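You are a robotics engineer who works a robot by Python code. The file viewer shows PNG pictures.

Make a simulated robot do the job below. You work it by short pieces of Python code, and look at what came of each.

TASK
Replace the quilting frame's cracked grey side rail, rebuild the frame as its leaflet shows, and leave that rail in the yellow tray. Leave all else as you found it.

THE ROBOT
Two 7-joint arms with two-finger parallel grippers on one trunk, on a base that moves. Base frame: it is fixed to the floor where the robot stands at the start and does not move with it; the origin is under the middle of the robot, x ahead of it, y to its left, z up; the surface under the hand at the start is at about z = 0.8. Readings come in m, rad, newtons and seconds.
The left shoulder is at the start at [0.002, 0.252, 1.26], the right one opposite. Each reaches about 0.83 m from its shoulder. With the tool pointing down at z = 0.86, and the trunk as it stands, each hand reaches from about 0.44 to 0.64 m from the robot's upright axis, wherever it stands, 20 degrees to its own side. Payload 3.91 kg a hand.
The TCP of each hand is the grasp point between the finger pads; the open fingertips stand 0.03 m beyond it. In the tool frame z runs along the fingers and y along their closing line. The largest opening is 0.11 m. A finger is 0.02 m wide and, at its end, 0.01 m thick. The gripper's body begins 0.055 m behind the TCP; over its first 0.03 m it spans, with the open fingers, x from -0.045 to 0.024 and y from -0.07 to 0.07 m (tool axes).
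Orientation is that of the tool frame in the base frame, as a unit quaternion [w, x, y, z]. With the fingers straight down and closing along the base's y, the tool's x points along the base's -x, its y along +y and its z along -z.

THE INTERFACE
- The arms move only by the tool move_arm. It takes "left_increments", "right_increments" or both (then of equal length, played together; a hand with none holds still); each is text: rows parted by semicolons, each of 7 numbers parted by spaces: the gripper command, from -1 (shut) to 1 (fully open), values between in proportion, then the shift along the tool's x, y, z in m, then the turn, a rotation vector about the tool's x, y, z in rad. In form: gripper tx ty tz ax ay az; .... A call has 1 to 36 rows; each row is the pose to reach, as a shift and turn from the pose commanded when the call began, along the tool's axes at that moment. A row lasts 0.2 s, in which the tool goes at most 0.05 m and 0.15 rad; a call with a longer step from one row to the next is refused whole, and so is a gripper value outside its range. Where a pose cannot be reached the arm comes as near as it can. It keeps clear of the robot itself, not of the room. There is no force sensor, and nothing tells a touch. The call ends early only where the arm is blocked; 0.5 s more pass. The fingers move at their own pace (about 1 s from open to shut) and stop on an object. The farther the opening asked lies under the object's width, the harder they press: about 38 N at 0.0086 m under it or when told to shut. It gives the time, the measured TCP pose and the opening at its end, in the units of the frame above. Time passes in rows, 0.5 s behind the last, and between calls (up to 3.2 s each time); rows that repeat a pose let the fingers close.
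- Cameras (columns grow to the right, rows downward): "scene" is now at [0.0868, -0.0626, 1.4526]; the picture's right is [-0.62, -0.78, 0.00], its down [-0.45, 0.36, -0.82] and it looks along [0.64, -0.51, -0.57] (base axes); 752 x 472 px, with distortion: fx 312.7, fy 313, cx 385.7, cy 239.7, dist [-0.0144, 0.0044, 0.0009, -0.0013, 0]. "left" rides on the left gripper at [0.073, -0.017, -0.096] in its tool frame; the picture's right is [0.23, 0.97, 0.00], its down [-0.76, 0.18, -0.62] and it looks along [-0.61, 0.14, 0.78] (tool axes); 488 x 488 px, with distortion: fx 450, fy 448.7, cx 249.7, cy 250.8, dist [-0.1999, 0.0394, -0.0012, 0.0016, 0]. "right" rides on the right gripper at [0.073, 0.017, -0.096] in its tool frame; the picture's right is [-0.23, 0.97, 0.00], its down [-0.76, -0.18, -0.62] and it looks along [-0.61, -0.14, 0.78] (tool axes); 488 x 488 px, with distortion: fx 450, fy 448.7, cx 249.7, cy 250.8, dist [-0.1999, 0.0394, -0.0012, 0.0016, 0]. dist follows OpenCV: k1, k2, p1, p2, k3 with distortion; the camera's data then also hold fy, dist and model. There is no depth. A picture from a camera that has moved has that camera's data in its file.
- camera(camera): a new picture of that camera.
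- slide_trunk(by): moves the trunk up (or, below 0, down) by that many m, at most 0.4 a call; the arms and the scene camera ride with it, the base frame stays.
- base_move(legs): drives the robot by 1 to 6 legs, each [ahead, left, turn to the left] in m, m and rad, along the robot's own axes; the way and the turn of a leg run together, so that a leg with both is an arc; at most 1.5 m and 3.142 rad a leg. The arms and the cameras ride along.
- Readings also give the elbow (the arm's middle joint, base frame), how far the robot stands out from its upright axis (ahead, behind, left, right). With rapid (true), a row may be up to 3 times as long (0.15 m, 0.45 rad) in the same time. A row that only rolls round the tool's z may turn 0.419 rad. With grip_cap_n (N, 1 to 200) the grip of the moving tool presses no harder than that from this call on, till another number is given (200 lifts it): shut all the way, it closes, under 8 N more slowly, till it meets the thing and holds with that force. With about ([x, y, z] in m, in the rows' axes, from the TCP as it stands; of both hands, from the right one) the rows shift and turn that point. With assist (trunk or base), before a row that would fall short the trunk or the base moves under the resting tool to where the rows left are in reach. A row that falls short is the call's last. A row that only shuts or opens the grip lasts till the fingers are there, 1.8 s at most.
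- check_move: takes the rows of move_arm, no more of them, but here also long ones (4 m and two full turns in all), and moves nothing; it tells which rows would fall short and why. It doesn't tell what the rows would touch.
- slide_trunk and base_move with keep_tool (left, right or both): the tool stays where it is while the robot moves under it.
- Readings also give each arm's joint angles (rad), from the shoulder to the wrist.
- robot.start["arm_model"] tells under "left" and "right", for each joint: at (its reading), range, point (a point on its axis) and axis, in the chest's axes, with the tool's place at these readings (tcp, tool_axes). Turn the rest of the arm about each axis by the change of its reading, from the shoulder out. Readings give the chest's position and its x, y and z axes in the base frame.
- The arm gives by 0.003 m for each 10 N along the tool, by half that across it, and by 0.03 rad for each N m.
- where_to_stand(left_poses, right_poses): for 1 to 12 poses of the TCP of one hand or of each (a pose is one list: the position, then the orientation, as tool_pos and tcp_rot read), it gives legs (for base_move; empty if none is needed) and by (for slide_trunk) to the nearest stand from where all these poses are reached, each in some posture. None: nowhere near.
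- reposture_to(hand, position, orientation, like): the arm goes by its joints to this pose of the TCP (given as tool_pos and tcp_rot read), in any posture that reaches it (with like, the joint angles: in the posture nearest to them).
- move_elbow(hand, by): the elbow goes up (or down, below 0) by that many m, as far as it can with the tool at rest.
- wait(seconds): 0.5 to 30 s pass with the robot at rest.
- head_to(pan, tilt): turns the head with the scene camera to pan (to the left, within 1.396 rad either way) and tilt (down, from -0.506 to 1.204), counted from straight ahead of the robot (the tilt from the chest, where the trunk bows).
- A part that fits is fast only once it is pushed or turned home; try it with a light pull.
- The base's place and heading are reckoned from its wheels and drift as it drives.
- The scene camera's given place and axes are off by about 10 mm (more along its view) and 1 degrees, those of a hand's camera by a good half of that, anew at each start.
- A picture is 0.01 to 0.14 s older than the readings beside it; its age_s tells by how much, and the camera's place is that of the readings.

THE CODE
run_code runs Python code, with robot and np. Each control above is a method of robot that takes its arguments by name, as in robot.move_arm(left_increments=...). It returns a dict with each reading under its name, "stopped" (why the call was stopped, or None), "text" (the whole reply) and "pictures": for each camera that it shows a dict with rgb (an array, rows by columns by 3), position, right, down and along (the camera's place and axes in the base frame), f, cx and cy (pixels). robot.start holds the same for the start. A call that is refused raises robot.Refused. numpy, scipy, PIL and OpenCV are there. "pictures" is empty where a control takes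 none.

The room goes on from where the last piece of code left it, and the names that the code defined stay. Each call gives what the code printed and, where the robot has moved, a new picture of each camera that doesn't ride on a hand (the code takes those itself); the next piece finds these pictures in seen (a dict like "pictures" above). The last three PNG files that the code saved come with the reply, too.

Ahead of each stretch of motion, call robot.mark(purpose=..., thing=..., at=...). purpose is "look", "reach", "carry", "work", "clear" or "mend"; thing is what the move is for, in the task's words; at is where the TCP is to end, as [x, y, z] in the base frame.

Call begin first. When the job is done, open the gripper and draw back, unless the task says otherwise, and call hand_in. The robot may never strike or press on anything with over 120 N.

Request:
begin()

```text
The code runs in /workdir/runs/start0.
t: 0.0
left_tool_pos: [0.3614, -0.0568, 1.0927]
left_tcp_rot: [0.0, 0.0, 1.0, -0.001]
left_width: 0.1097
left_joint angles: [1.744, 0.087, -1.564, 1.672, -1.517, 1.578, -1.555]
left_elbow: [0.3356, 0.2521, 1.2745]
right_tool_pos: [0.2778, -0.3971, 1.0725]
right_tcp_rot: [0.0, 0.0, 1.0, 0.0]
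right_width: 0.1102
right_joint angles: [0.045, 1.552, 0.091, 2.321, 1.569, -1.597, 0.75]
right_elbow: [0.035, -0.5871, 1.2553]
trunk travel left (down, up): [-0.514, 0.0]
robot x, y, heading: [0.0015, 0.0007, -0.003]
stands out: [0.417, 0.28, 0.319, 0.653]
chest position: [-0.017, -0.0004, 1.2629]
chest axes: [[0.9929, 0.0, -0.1193], [0.0, 1.0, 0.0], [0.1193, 0.0, 0.9929]]
head pan, tilt: [-0.672, 0.607]
at 0 s; pictures: scene
```

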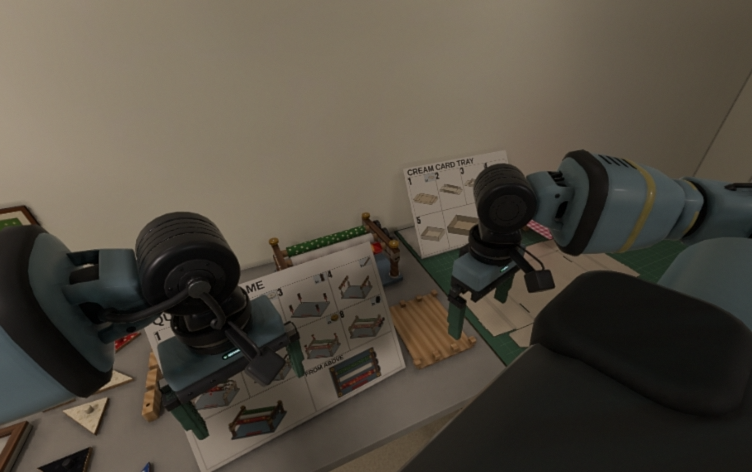

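```python
import numpy as np, cv2, json
from PIL import Image
print(robot.start.keys())
print(json.dumps(robot.start['arm_model'], default=str))
def save(p, name, scale=2, crop=None):
    im = p['rgb'] if isinstance(p, dict) else p
    if crop is not None:
        x0,y0,x1,y1 = crop
        im = im[y0:y1,x0:x1]
    im = cv2.resize(np.ascontiguousarray(im), None, fx=scale, fy=scale, interpolation=cv2.INTER_CUBIC)
    Image.fromarray(im).save(name)
P={}
for c in ['scene','left','right']:
    r = robot.camera(camera=c)
    P[c]=r['pictures'][c]
    print({k:v for k,v in P[c].items() if k!='rgb'})
    save(P[c], c+'0.png', 2)
```

```text
dict_keys(['stopped', 'text', 't', 'left_tool_pos', 'left_tcp_rot', 'left_width', 'left_joint angles', 'left_elbow', 'right_tool_pos', 'right_tcp_rot', 'right_width', 'right_joint angles', 'right_elbow', 'trunk travel left (down, up)', 'robot x, y, heading', 'stands out', 'chest position', 'chest axes', 'head pan, tilt', 'pictures', 'arm_model'])
{"left": {"at": [1.74446, 0.08744, -1.56312, 1.6729, -1.51599, 1.5776, -1.55561], "range": [[-1.15192, 2.96706], [-0.40143, 2.56563], [-2.56563, 2.56563], [0.03491, 2.51327], [-2.86234, 2.86234], [-2.00713, 2.00713], [-3.00197, 3.00197]], "point": [[0.02, 0.182, 0.0], [0.02, 0.252, 0.0], [0.118, 0.2607, 0.0172], [0.3491, 0.2512, 0.0579], [0.3771, 0.1525, 0.0636], [0.3738, -0.0564, 0.0647], [0.3804, -0.0564, 0.0101]], "axis": [[0.0, -1.0, 0.0], [-0.1727, 0.0, 0.985], [-0.9812, -0.0874, -0.1721], [0.1734, -0.0076, -0.9848], [0.0157, 0.9999, -0.005], [0.9928, -0.015, 0.1192], [-0.1193, 0.0, 0.9929]], "slides": [false, false, false, false, false, false, false], "tcp": [0.3965, -0.0564, -0.124], "tool_axes": [[-0.9929, -0.0002, -0.1193], [-0.0002, 1.0, 0.0], [0.1193, 0.0, -0.9929]]}, "right": {"at": [0.04625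, 1.55107, 0.09076, 2.32199, 1.56818, -1.5968, 0.74962], "range": [[-1.15192, 2.96706], [-0.40143, 2.56563], [-2.56563, 2.56563], [0.03491, 2.51327], [-2.86234, 2.86234], [-2.00713, 2.00713], [-3.00197, 3.00197]], "point": [[0.02, -0.182, 0.0], [0.02, -0.252, 0.0], [0.0201, -0.3518, -0.002], [0.05, -0.5848, -0.0025], [0.1414, -0.5398, 0.011], [0.2926, -0.3975, 0.0347], [0.2991, -0.3975, -0.0199]], "axis": [[0.0, -1.0, 0.0], [-0.9989, 0.0, -0.0462], [0.0009, -0.9998, -0.0197], [-0.1366, -0.0196, 0.9904], [0.7234, 0.681, 0.1133], [0.6764, -0.732, 0.0814], [0.1194, 0.0, -0.9928]], "slides": [false, false, false, false, false, false, false], "tcp": [0.3153, -0.3975, -0.1539], "tool_axes": [[-0.9928, 0.0002, -0.1194], [0.0002, 1.0, 0.0], [0.1194, 0.0, -0.9928]]}}
{'position': array([ 0.0868, -0.0626,  1.4526]), 'right': array([-0.6227, -0.7824,  0.    ]), 'down': array([-0.4469,  0.3557, -0.8208]), 'along': array([ 0.6422, -0.5111, -0.5712]), 'f': 312.7, 'cx': 385.7, 'cy': 239.7, 'fy': 313.0, 'dist': array([-0.0144,  0.0044,  0.0009, -0.0013,  0.    ]), 'model': 'radial', 'age_s': 0.114}
{'position': array([ 0.2877, -0.0737,  1.1869]), 'right': array([-2.271e-01,  9.739e-01,  9.000e-04]), 'down': array([0.7623, 0.1773, 0.6225]), 'along': array([ 0.606 ,  0.1421, -0.7826]), 'f': 450.0, 'cx': 249.7, 'cy': 250.8, 'fy': 448.7, 'dist': array([-0.1999,  0.0394, -0.0012,  0.0016,  0.    ]), 'model': 'radial', 'age_s': 0.089}
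{'position': array([ 0.2039, -0.3804,  1.1669]), 'right': array([2.282e-01, 9.736e-01, 6.000e-04]), 'down': array([ 0.7612, -0.1788,  0.6234]), 'along': array([ 0.607 , -0.1417, -0.7819]), 'f': 450.0, 'cx': 249.7, 'cy': 250.8, 'fy': 448.7, 'dist': array([-0.1999,  0.0394, -0.0012,  0.0016,  0.    ]), 'model': 'radial', 'age_s': 0.099}
at 0 s; pictures: scene0.png, left0.png, right0.png
```

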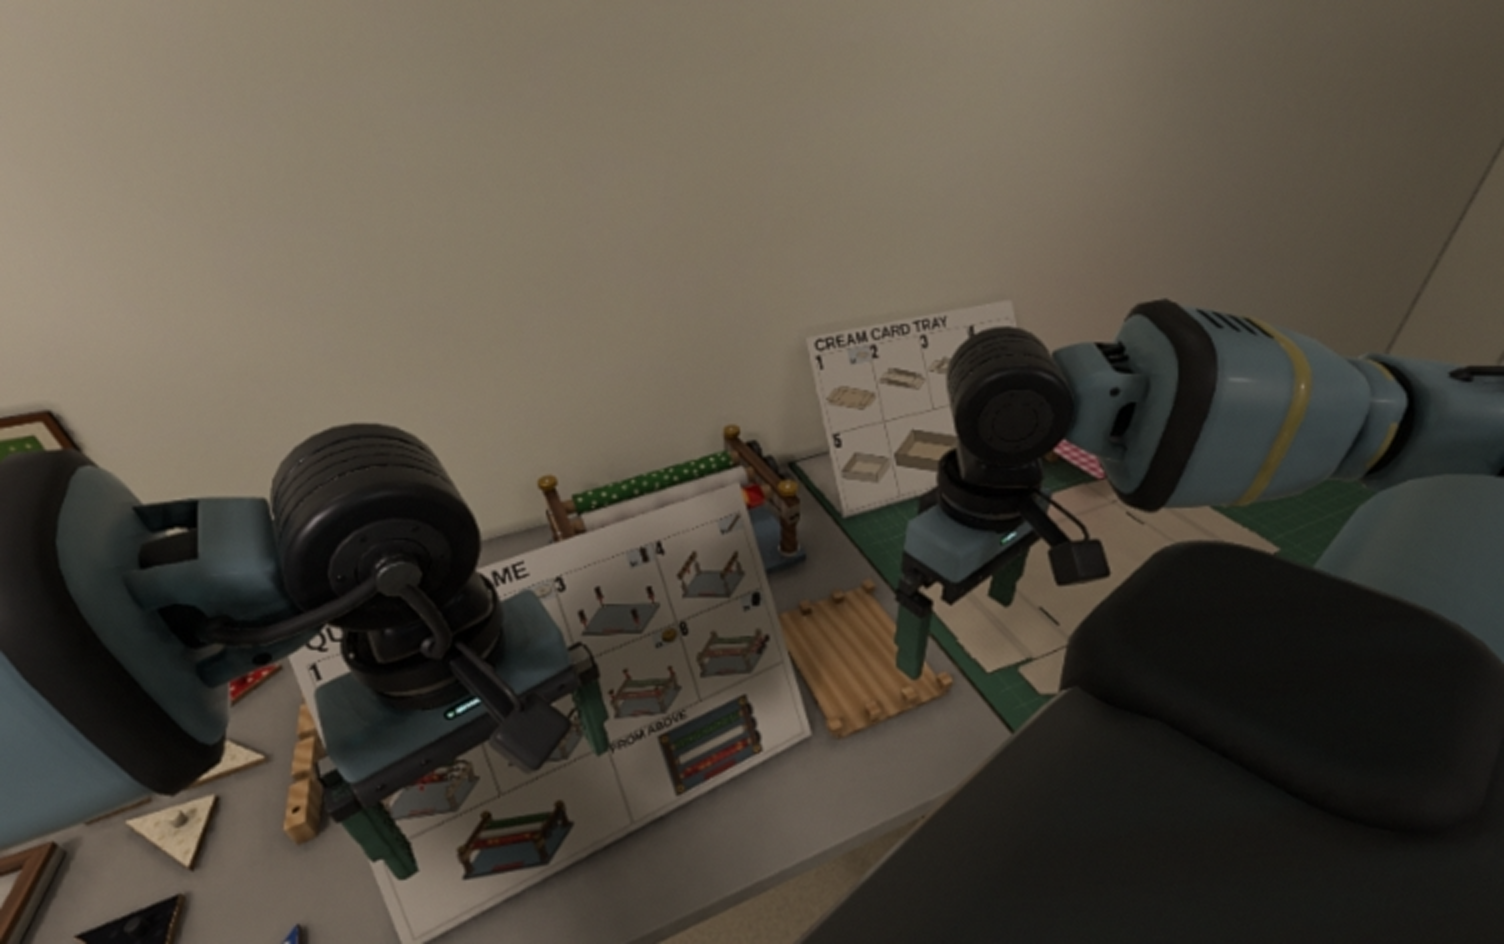

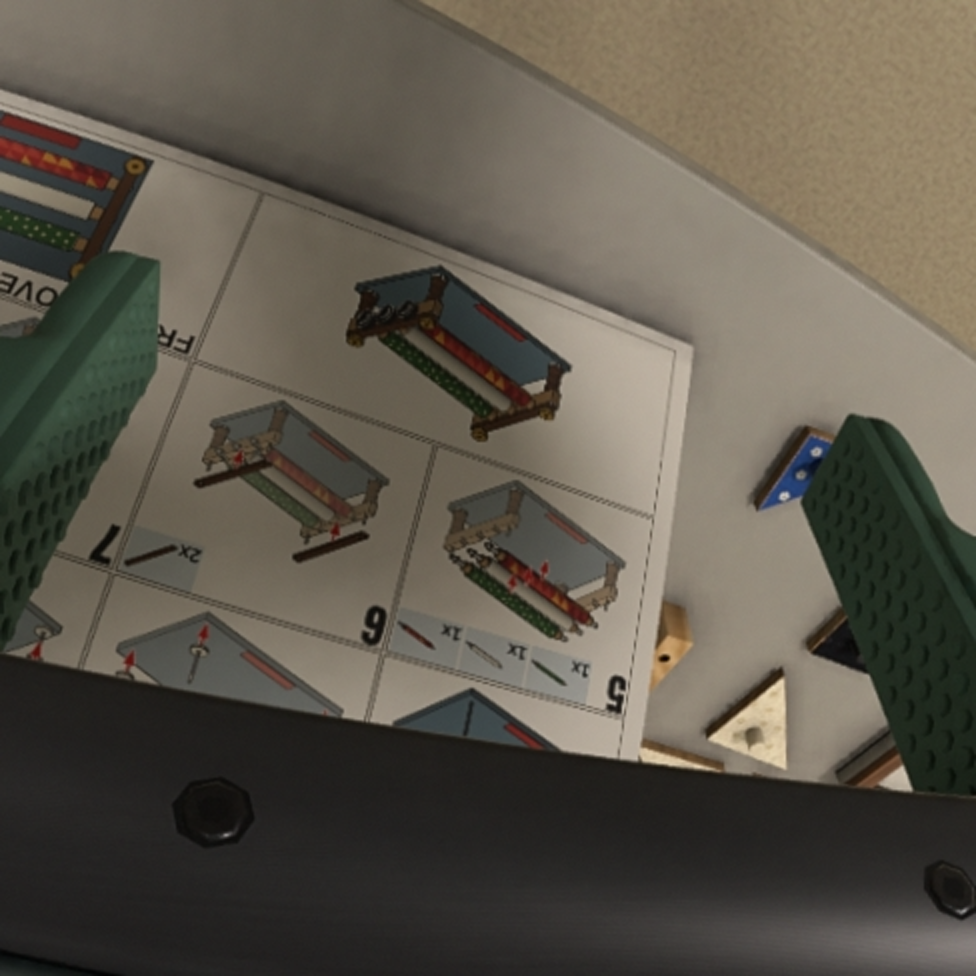

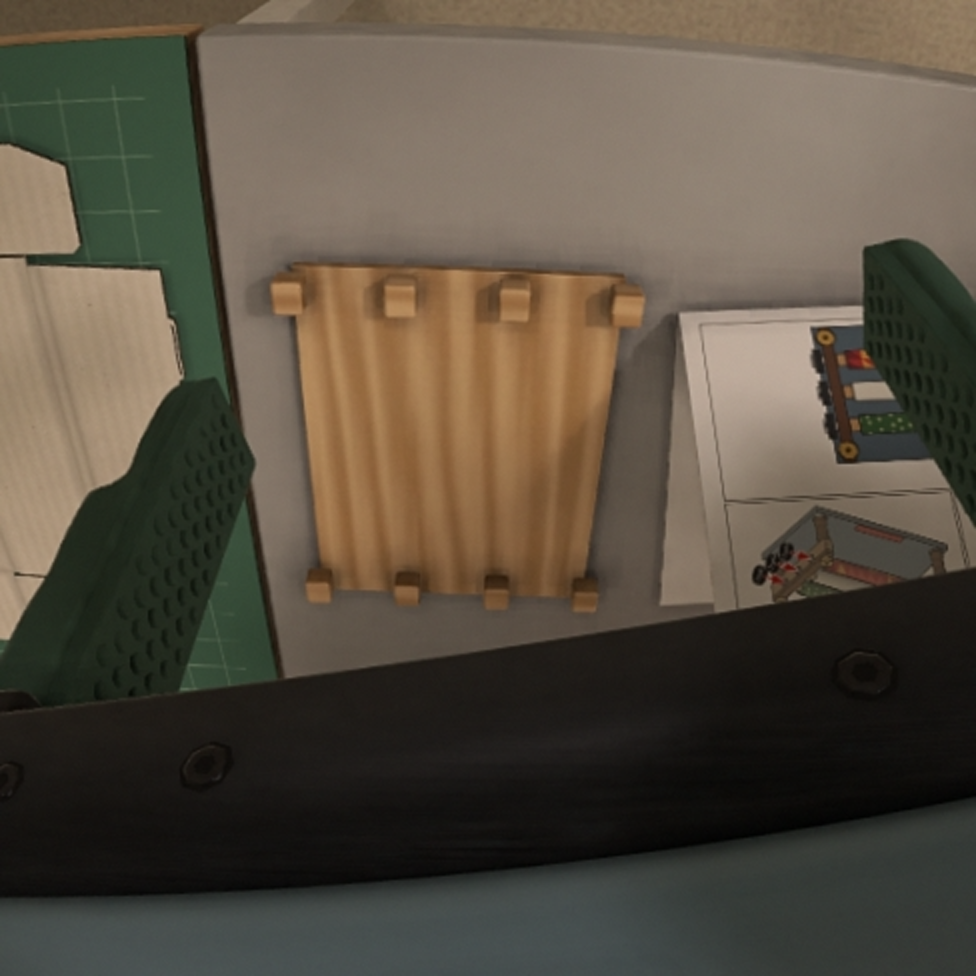

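```python
save(P['scene'],'a.png',5,(140,190,480,472))
robot.mark(purpose="look", thing="the table with the quilting frame and yellow tray", at=[0.3614,-0.0568,1.0927])
r=robot.head_to(pan=0.25, tilt=0.75)
print(r['text'])
P['s1']=r['pictures']['scene']
save(P['s1'],'b.png',2)
```

```text
t: 1.6
left_tool_pos: [0.3614, -0.0568, 1.0927]
left_tcp_rot: [0.0, 0.0, 1.0, -0.001]
left_width: 0.1097
left_joint angles: [1.744, 0.087, -1.564, 1.672, -1.517, 1.578, -1.555]
left_elbow: [0.3356, 0.2521, 1.2745]
right_tool_pos: [0.2778, -0.3971, 1.0724]
right_tcp_rot: [0.0, 0.0, 1.0, 0.0]
right_width: 0.1102
right_joint angles: [0.047, 1.552, 0.091, 2.321, 1.569, -1.597, 0.75]
right_elbow: [0.035, -0.5871, 1.2553]
trunk travel left (down, up): [-0.514, 0.0]
robot x, y, heading: [0.0015, 0.0007, -0.003]
stands out: [0.417, 0.28, 0.319, 0.653]
chest position: [-0.017, -0.0004, 1.2629]
chest axes: [[0.9929, 0.0, -0.1193], [0.0, 1.0, 0.0], [0.1193, 0.0, 0.9929]]
head pan, tilt: [0.248, 0.752]
Traceback (most recent call last):
  File "code2", line 6, in <module>
    P['s1']=r['pictures']['scene']
            ~~~~~~~~~~~~~^^^^^^^^^
KeyError: 'scene'
at 2 s; pictures: scene, a.png
```

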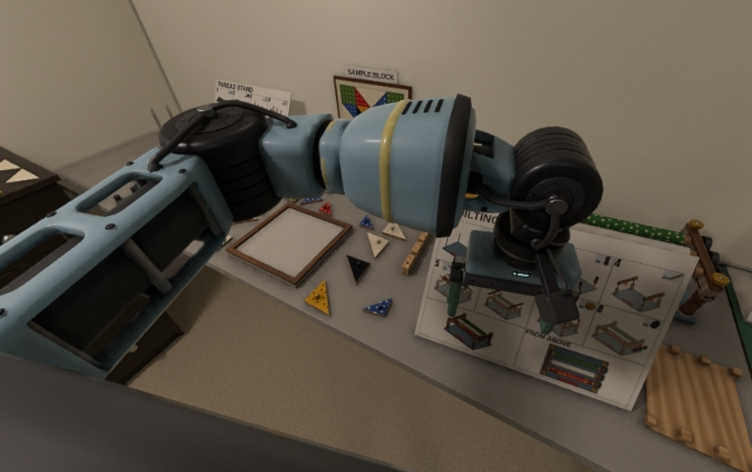

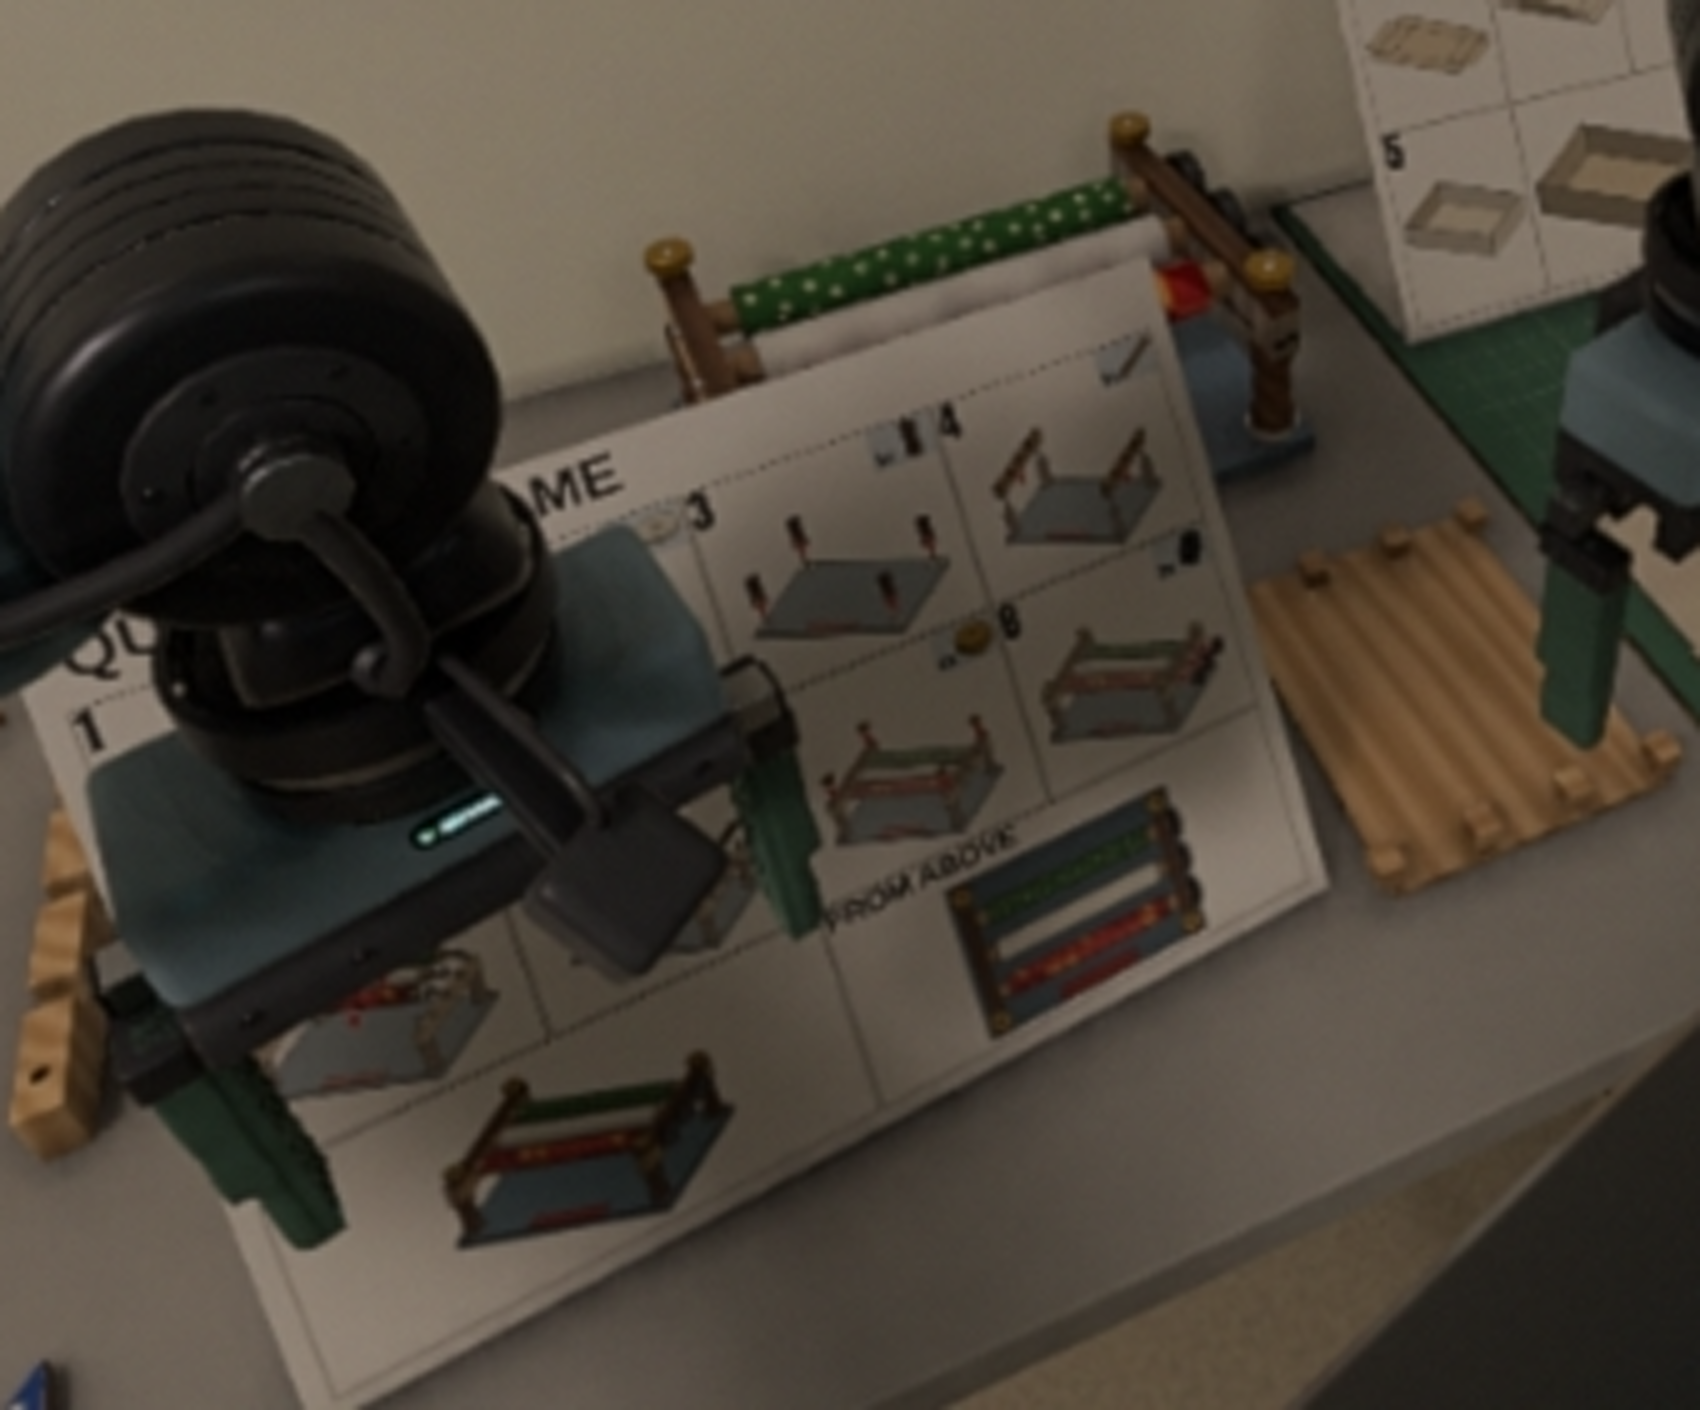

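```python
P['s1']=seen['scene']
def K(p): return np.array([[p['f'],0,p['cx']],[0,p.get('fy',p['f']),p['cy']],[0,0,1.]])
def Rc(p):
    R=np.stack([p['right'],p['down'],p['along']],1)
    u,s,vt=np.linalg.svd(R); return u@vt
def ray(p,u,v):
    n=cv2.undistortPointsIter(np.array([[[u,v]]],float),K(p),np.array(p['dist'],float),None,None,(3,50,1e-10))[0,0]
    d=Rc(p)@np.array([n[0],n[1],1.]); return np.array(p['position']),d/np.linalg.norm(d)
def onz(p,u,v,z):
    o,d=ray(p,u,v); return o+d*(z-o[2])/d[2]
def proj(p,X):
    X=np.atleast_2d(np.array(X,float)); c=(X-p['position'])@Rc(p)
    return cv2.projectPoints(c,np.zeros(3),np.zeros(3),K(p),np.array(p['dist'],float))[0][:,0]
def tri(*obs):
    A=np.zeros((3,3));b=np.zeros(3);rs=[]
    for p,u,v in obs:
        o,d=ray(p,u,v);M=np.eye(3)-np.outer(d,d);A+=M;b+=M@o;rs.append((o,M))
    X=np.linalg.solve(A,b)
    return X,[round(float(np.linalg.norm(M@(X-o))),4) for o,M in rs]
np.set_printoptions(precision=4,suppress=True,linewidth=150)
s0=P['scene'];s1=P['s1'];L=P['left'];R_=P['right']
print('leaflet BR',tri((s0,405.5,367.5),(R_,340,156),(s1,631,410)))
print('leaflet BL',tri((s1,415,333),(L,346.5,172.5)))
for n,(u,v) in dict(lfBL=(415,333),lfBR=(631,410),rail_near=(406,275),edge1=(300,316),edge2=(560,447),wall1=(320,190),yellow=(472,198),rackNL=(645,428)).items():
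    print(n,onz(s1,u,v,0.8))
for n,(u,v) in dict(wall1=(243,270),wall2=(395,231),edge=(450,410),edge2=(350,452),rackNL=(418,368),rackNR=(476,346),rackFR=(436,295),baseFR=(402,284)).items():
    print(n,onz(s0,u,v,0.8))
save(s1,'a.png',4,(380,150,752,472))
save(np.rot90(L['rgb'],2),'b.png',3)
```

```text
leaflet BR (array([ 0.3802, -0.3459,  0.8438]), [0.0107, 0.003, 0.0134])
leaflet BL (array([0.4466, 0.048 , 0.8512]), [0.0003, 0.0003])
lfBL [0.4773 0.0502 0.8   ]
lfBR [ 0.4169 -0.379   0.8   ]
rail_near [0.6408 0.1045 0.8   ]
edge1 [0.4545 0.3228 0.8   ]
edge2 [ 0.3197 -0.238   0.8   ]
wall1 [0.9569 0.4847 0.8   ]
yellow [ 1.0419 -0.0493  0.8   ]
rackNL [ 0.3893 -0.3946  0.8   ]
wall1 [ 0.9729 -0.1823  0.8   ]
wall2 [ 0.8438 -0.7103  0.8   ]
edge [ 0.2593 -0.3692  0.8   ]
edge2 [ 0.323  -0.1664  0.8   ]
rackNL [ 0.37   -0.3833  0.8   ]
rackNR [ 0.3243 -0.5358  0.8   ]
rackFR [ 0.5085 -0.5858  0.8   ]
baseFR [ 0.6056 -0.5388  0.8   ]
at 2 s; pictures: a.png, b.png
```

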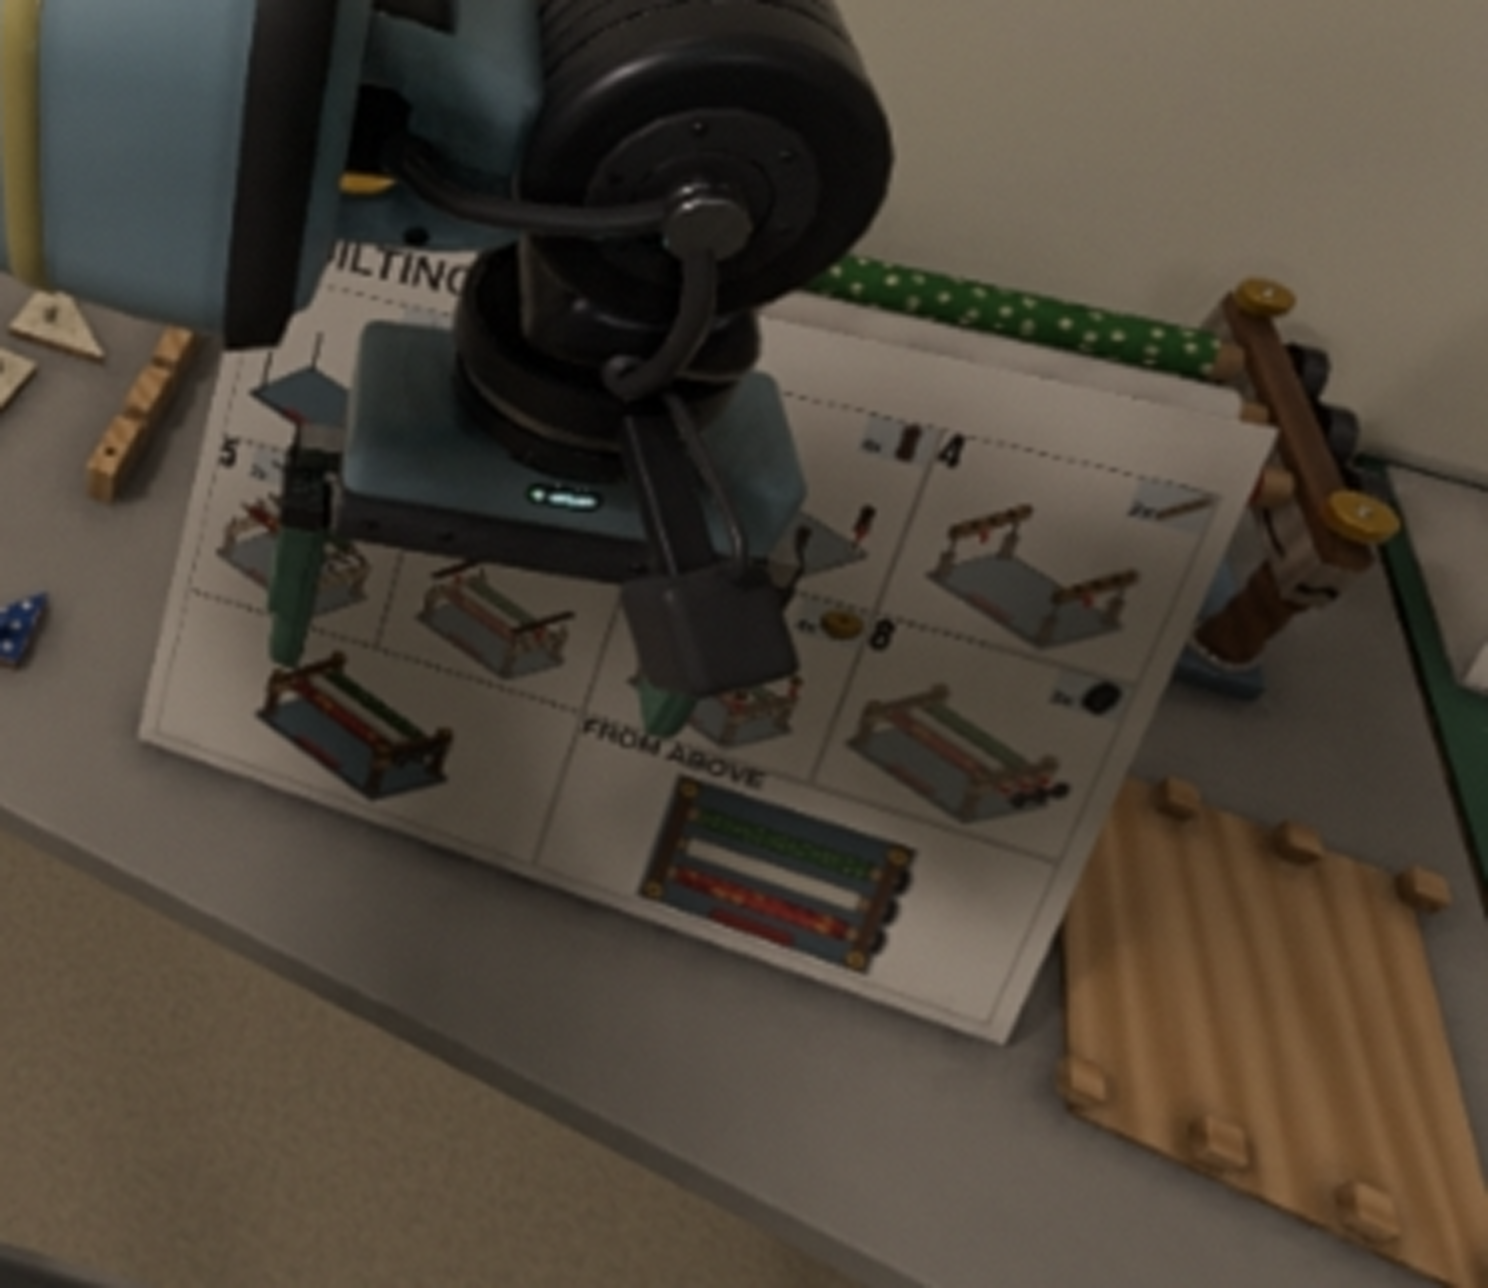

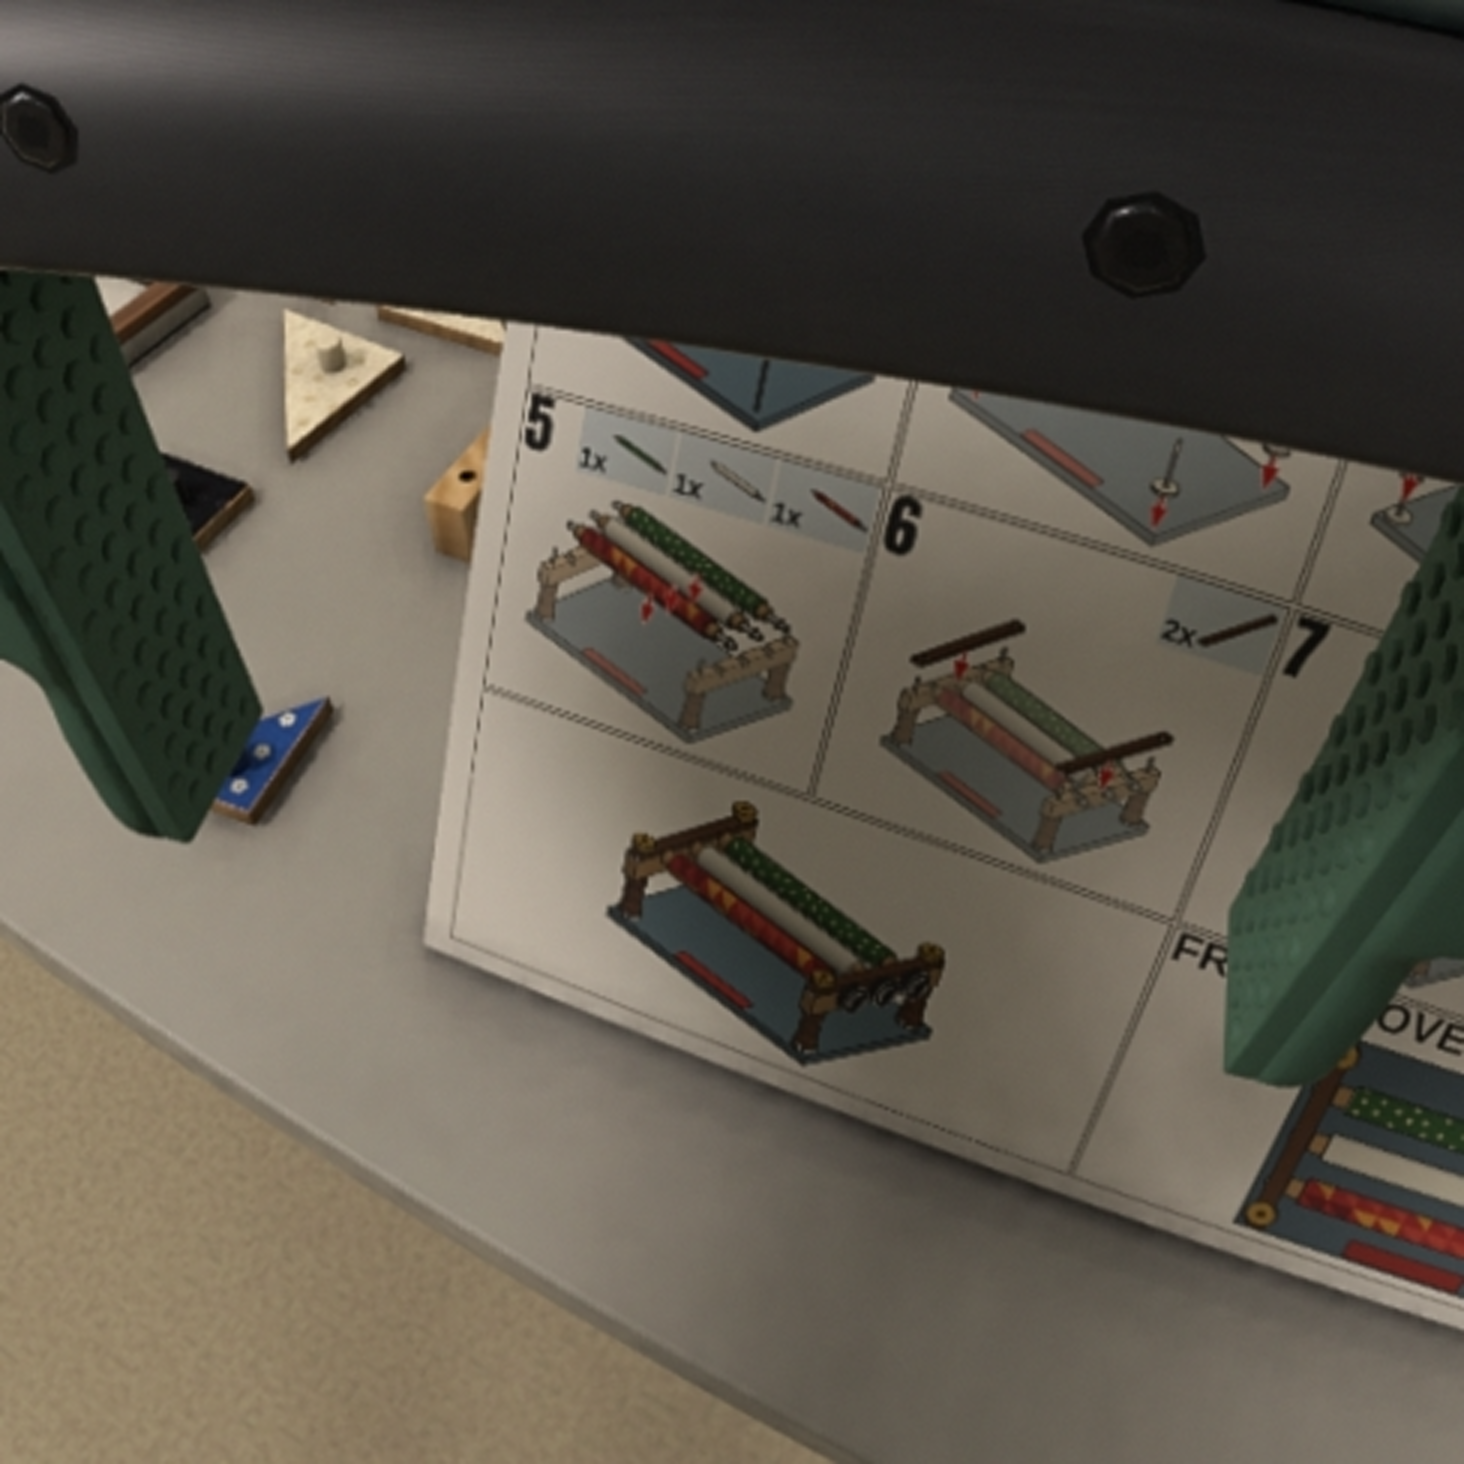

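```python
def sA(x,y): return (140+(x+.5)/5-.5,190+(y+.5)/5-.5)
def sB(x,y): return (380+(x+.5)/4-.5,150+(y+.5)/4-.5)
def h2(x,y): return ((x+.5)/2-.5,(y+.5)/2-.5)
print('peg NL',tri((s0,*sA(1386,858)),(s1,*sB(1085,1078)),(R_,*h2(629,306))))
print('peg N2',tri((s0,*sA(1481,818)),(s1,*sB(1222,1135)),(R_,*h2(515,299))))
print('peg N3',tri((s0,*sA(1570,782)),(s1,*sB(1368,1203)),(R_,*h2(399,297))))
print('peg F2',tri((s0,*sA(1312,564)),(s1,*sB(1181,793)),(R_,*h2(496,594))))
print('peg F3',tri((s0,*sA(1394,538)),(s1,*sB(1302,838)),(R_,*h2(407,591))))
print('peg F4',tri((s0,*sA(1471,512)),(s1,*sB(1428,886)),(R_,*h2(319,588))))
print('leaf BR',tri((s0,*sA(1328,886)),(s1,*sB(1003,1043)),(R_,*h2(679,312))))
print('leaf BL',tri((s1,*sB(139,738)),(L,*h2(693,345))))
print('leaf TR',tri((s0,*sA(1147,255)),(s1,*sB(1275,428))))
print('knob FR',tri((s0,*sA(1129,125)),(s1,*sB(1267,294))))
print('knob NR',tri((s0,*sA(1269,268)),(s1,*sB(1361,512))))
print('rail hole',tri((s0,*sA(40,1074)),(s1,*sB(110,452)),(L,*h2(664,657))))
for z in (0.93,0.95,0.97):
    print(z,onz(s0,*sA(1129,125),z),onz(s0,*sA(1269,268),z),onz(s0,*sA(668,255),z))
print(s1['position'],s0['position'])
```

```text
peg NL (array([ 0.367 , -0.3668,  0.8578]), [0.008, 0.0121, 0.0041])
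peg N2 (array([ 0.3516, -0.4076,  0.8666]), [0.0081, 0.0133, 0.0052])
peg N3 (array([ 0.3366, -0.4468,  0.8744]), [0.0081, 0.0125, 0.0044])
peg F2 (array([ 0.5182, -0.4562,  0.8536]), [0.0064, 0.0178, 0.0116])
peg F3 (array([ 0.4996, -0.4964,  0.8616]), [0.0064, 0.0184, 0.0122])
peg F4 (array([ 0.4821, -0.5348,  0.8693]), [0.006, 0.0183, 0.0128])
leaf BR (array([ 0.3812, -0.3465,  0.8419]), [0.0092, 0.0124, 0.0033])
leaf BL (array([0.4481, 0.0493, 0.8454]), [0.0006, 0.0006])
leaf TR (array([ 0.5182, -0.355 ,  1.0981]), [0.0098, 0.0098])
knob FR (array([ 0.7334, -0.4923,  1.0128]), [0.0131, 0.0131])
knob NR (array([ 0.5762, -0.4658,  1.0116]), [0.0121, 0.0121])
rail hole (array([0.6256, 0.1014, 0.8551]), [0.0109, 0.0069, 0.0047])
0.93 [ 0.8298 -0.5681  0.93  ] [ 0.6468 -0.5366  0.93  ] [ 0.8752 -0.2709  0.93  ]
0.95 [ 0.8014 -0.5488  0.95  ] [ 0.6254 -0.5185  0.95  ] [ 0.845  -0.2629  0.95  ]
0.97 [ 0.7729 -0.5295  0.97  ] [ 0.6039 -0.5003  0.97  ] [ 0.8148 -0.2549  0.97  ]
[0.0991 0.0231 1.4386] [ 0.0868 -0.0626  1.4526]
at 2 s; pictures: none, as the robot has not moved
```

```python
from scipy.spatial.transform import Rotation as Rot, Slerp
ST={'r':r}
LOG=[]
def q2R(q): return Rot.from_quat([q[1],q[2],q[3],q[0]]).as_matrix()
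def R2q(R):
    q=Rot.from_matrix(R).as_quat(); return [float(q[3]),float(q[0]),float(q[1]),float(q[2])]
def Rz(a): return Rot.from_euler('z',a,degrees=True).as_matrix()
def Ry(a): return Rot.from_euler('y',a,degrees=True).as_matrix()
def Rx(a): return Rot.from_euler('x',a,degrees=True).as_matrix()
R0=np.diag([-1.,1,-1])
def down(yaw,pitch=0,roll=0): return Rz(yaw)@Ry(-pitch)@Rx(roll)@R0   # pitch>0: fingers lean toward the heading
def meas(h,r=None):
    r=r or ST['r']; return np.array(r[h+'_tool_pos'],float),q2R(r[h+'_tcp_rot'])
CMD={h:meas(h) for h in ('left','right')}
GR={'left':1.,'right':1.}
def sync(hs=('left','right')):
    for h in hs: CMD[h]=meas(h)
def plan(h,wps,v=0.04,w=0.12,n=None,ease=True):
    # wps: list of (pos,R,grip); returns list of (pos,R,grip) rows along the polyline with rounded speed
    pts=[(CMD[h][0],CMD[h][1],GR[h])]
    for p,R,g in wps:
        pts.append((pts[-1][0] if p is None else np.array(p,float),pts[-1][1] if R is None else R,pts[-1][2] if g is None else g))
    seg=[max(np.linalg.norm(b[0]-a[0])/v,Rot.from_matrix(a[1].T@b[1]).magnitude()/w,1e-6) for a,b in zip(pts,pts[1:])]
    S=np.r_[0,np.cumsum(seg)]
    if n is None: n=int(np.ceil(S[-1]-1e-6))+(1 if ease and S[-1]>1.5 else 0)
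    n=max(n,1)
    wt=np.ones(n)
    if ease and n>=3: wt[0]=0.55;wt[-1]=0.45
    ss=np.cumsum(wt)/wt.sum()*S[-1]
    out=[]
    for s in ss:
        i=min(max(np.searchsorted(S,s-1e-9)-1,0),len(seg)-1);f=min((s-S[i])/seg[i],1)
        a,b=pts[i],pts[i+1]
        out.append((a[0]+f*(b[0]-a[0]),a[1]@Rot.from_rotvec(f*Rot.from_matrix(a[1].T@b[1]).as_rotvec()).as_matrix(),a[2]+f*(b[2]-a[2])))
    return out
def txt(h,rows):
    p0,Rq=CMD[h]
    return '; '.join(' '.join('%.5f'%x for x in [np.clip(g,-1,1),*(Rq.T@(p-p0)),*Rot.from_matrix(Rq.T@R).as_rotvec()]) for p,R,g in rows)
def rep(r,hs=('left','right')):
    print('t',r['t'],'stopped',r['stopped'])
    for h in hs:
        p,R=meas(h,r)
        print(h,p,'dp',(p-CMD[h][0])*1000,'dr',Rot.from_matrix(R@CMD[h][1].T).as_rotvec(),'w',r[h+'_width'],'q',np.array(r[h+'_joint angles']),'elb',r[h+'_elbow'])
    print('chest',r['chest position'],'base',r['robot x, y, heading'])
def run(left=None,right=None,quiet=False,**kw):
    a={};rows={'left':left,'right':right}
    n=max(len(x) for x in rows.values() if x)
    for h,x in rows.items():
        if x:
            x=list(x)+[x[-1]]*(n-len(x));rows[h]=x;a[h+'_increments']=txt(h,x)
    r=robot.move_arm(**a,**kw);ST['r']=r
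    hs=[h for h,x in rows.items() if x]
    for h in hs: CMD[h]=(rows[h][-1][0].copy(),rows[h][-1][1].copy());GR[h]=rows[h][-1][2]
    if r['stopped']: print(r['text'])
    if not quiet or r['stopped']: rep(r,hs)
    return r
def chk(left=None,right=None):
    a={h+'_increments':txt(h,x) for h,x in (('left',left),('right',right)) if x}
    r=robot.check_move(**a);print(r['text']);return r
def snap(c,name,scale=2,sv=True):
    r=robot.camera(camera=c);p=dict(r['pictures'][c]);p['cam']=c;p['rd']={k:v for k,v in ST['r'].items() if k not in('pictures','text')}
    P[name]=p
    if sv: save(p if c=='scene' else np.rot90(p['rgb'],2),name+'.png',scale)
    return p
print(r['left_tcp_rot'],r['left_tool_pos'],r['left_joint angles'])
rr=robot.camera(camera='left');print(rr.keys());print(rr['text'])
rowsL=plan('left',[([0.38,0.05,1.18],None,None),([0.47,0.2,1.22],down(-25),None)])
chk(left=rowsL)
for pos in ([0.75,-0.52,1.0],[0.6,-0.49,0.95]):
    print(robot.where_to_stand(right_poses=[pos+R2q(down(-12))])['text'])
print(robot.where_to_stand(right_poses=[[0.75,-0.52,1.0]+R2q(down(-12))],left_poses=[[0.8,-0.24,1.0]+R2q(down(-12))])['text'])
```

```text
[0.0, 0.0, 1.0, -0.001] [0.3614, -0.0568, 1.0927] [1.744, 0.087, -1.564, 1.672, -1.517, 1.578, -1.555]
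dict_keys(['stopped', 'text', 'taken', 'pictures'])
taken
every row is in reach
legs: [[0.225, -0.075, 0.0]]
by: -0.1
legs: [[0.075, -0.075, 0.0]]
by: -0.1
legs: [[0.3, -0.15, 0.0], [0.0, 0.0, -0.262]]
by: -0.1
at 2 s; pictures: scene
```

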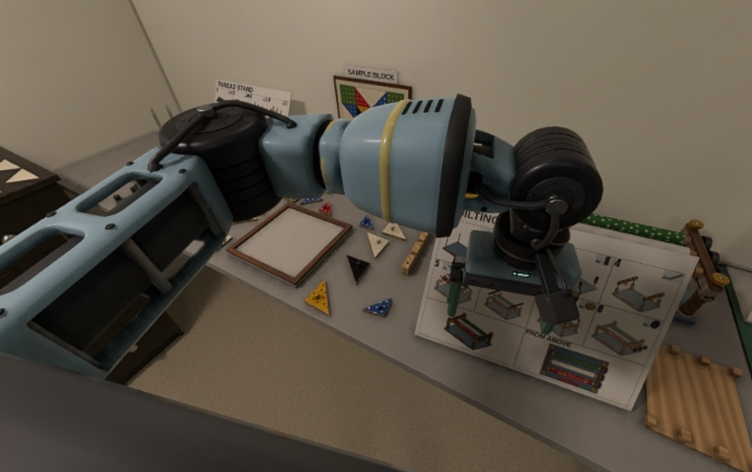

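```python
for n_,c in (('scene','scene'),('left','left'),('right','right')):
    P[n_]=dict(P[n_]);P[n_]['cam']=c;P[n_]['rd']={k:v for k,v in robot.start.items() if k not in('pictures','text','arm_model')}
P['s1']=dict(P['s1']);P['s1']['cam']='scene';P['s1']['rd']={k:v for k,v in ST['r'].items() if k not in('pictures','text')}
robot.mark(purpose="look", thing="the leaflet and the yellow tray", at=[0.47,0.2,1.22])
run(left=plan('left',[([0.385,0.0,1.2],down(-22),None)]))
snap('left','l1',3)
run(left=plan('left',[([0.47,0.2,1.22],down(-25),None)]))
snap('left','l2',2)
ST['r']=robot.head_to(pan=-0.25,tilt=0.7)
snap('scene','s2',2.5);
```

```text
t 3.1 stopped None
left [0.3847 0.0018 1.2011] dp [-0.3  1.8  1.1] dr [-0.0043 -0.0012 -0.0026] w 0.1097 q [ 1.88   0.227 -1.405  1.669 -1.367  1.754 -2.051] elb [0.3266, 0.3001, 1.3283]
chest [-0.017, -0.0005, 1.2629] base [0.0015, 0.0007, -0.003]
t 5.0 stopped None
left [0.4702 0.2006 1.2202] dp [0.2 0.6 0.2] dr [0.0009 0.0039 0.0031] w 0.1097 q [ 1.929  0.642 -1.464  1.576 -1.372  1.817 -2.606] elb [0.2773, 0.4286, 1.332]
chest [-0.0167, -0.0004, 1.2627] base [0.0015, 0.0007, -0.003]
at 6 s; pictures: scene, l1.png, l2.png, s2.png
```

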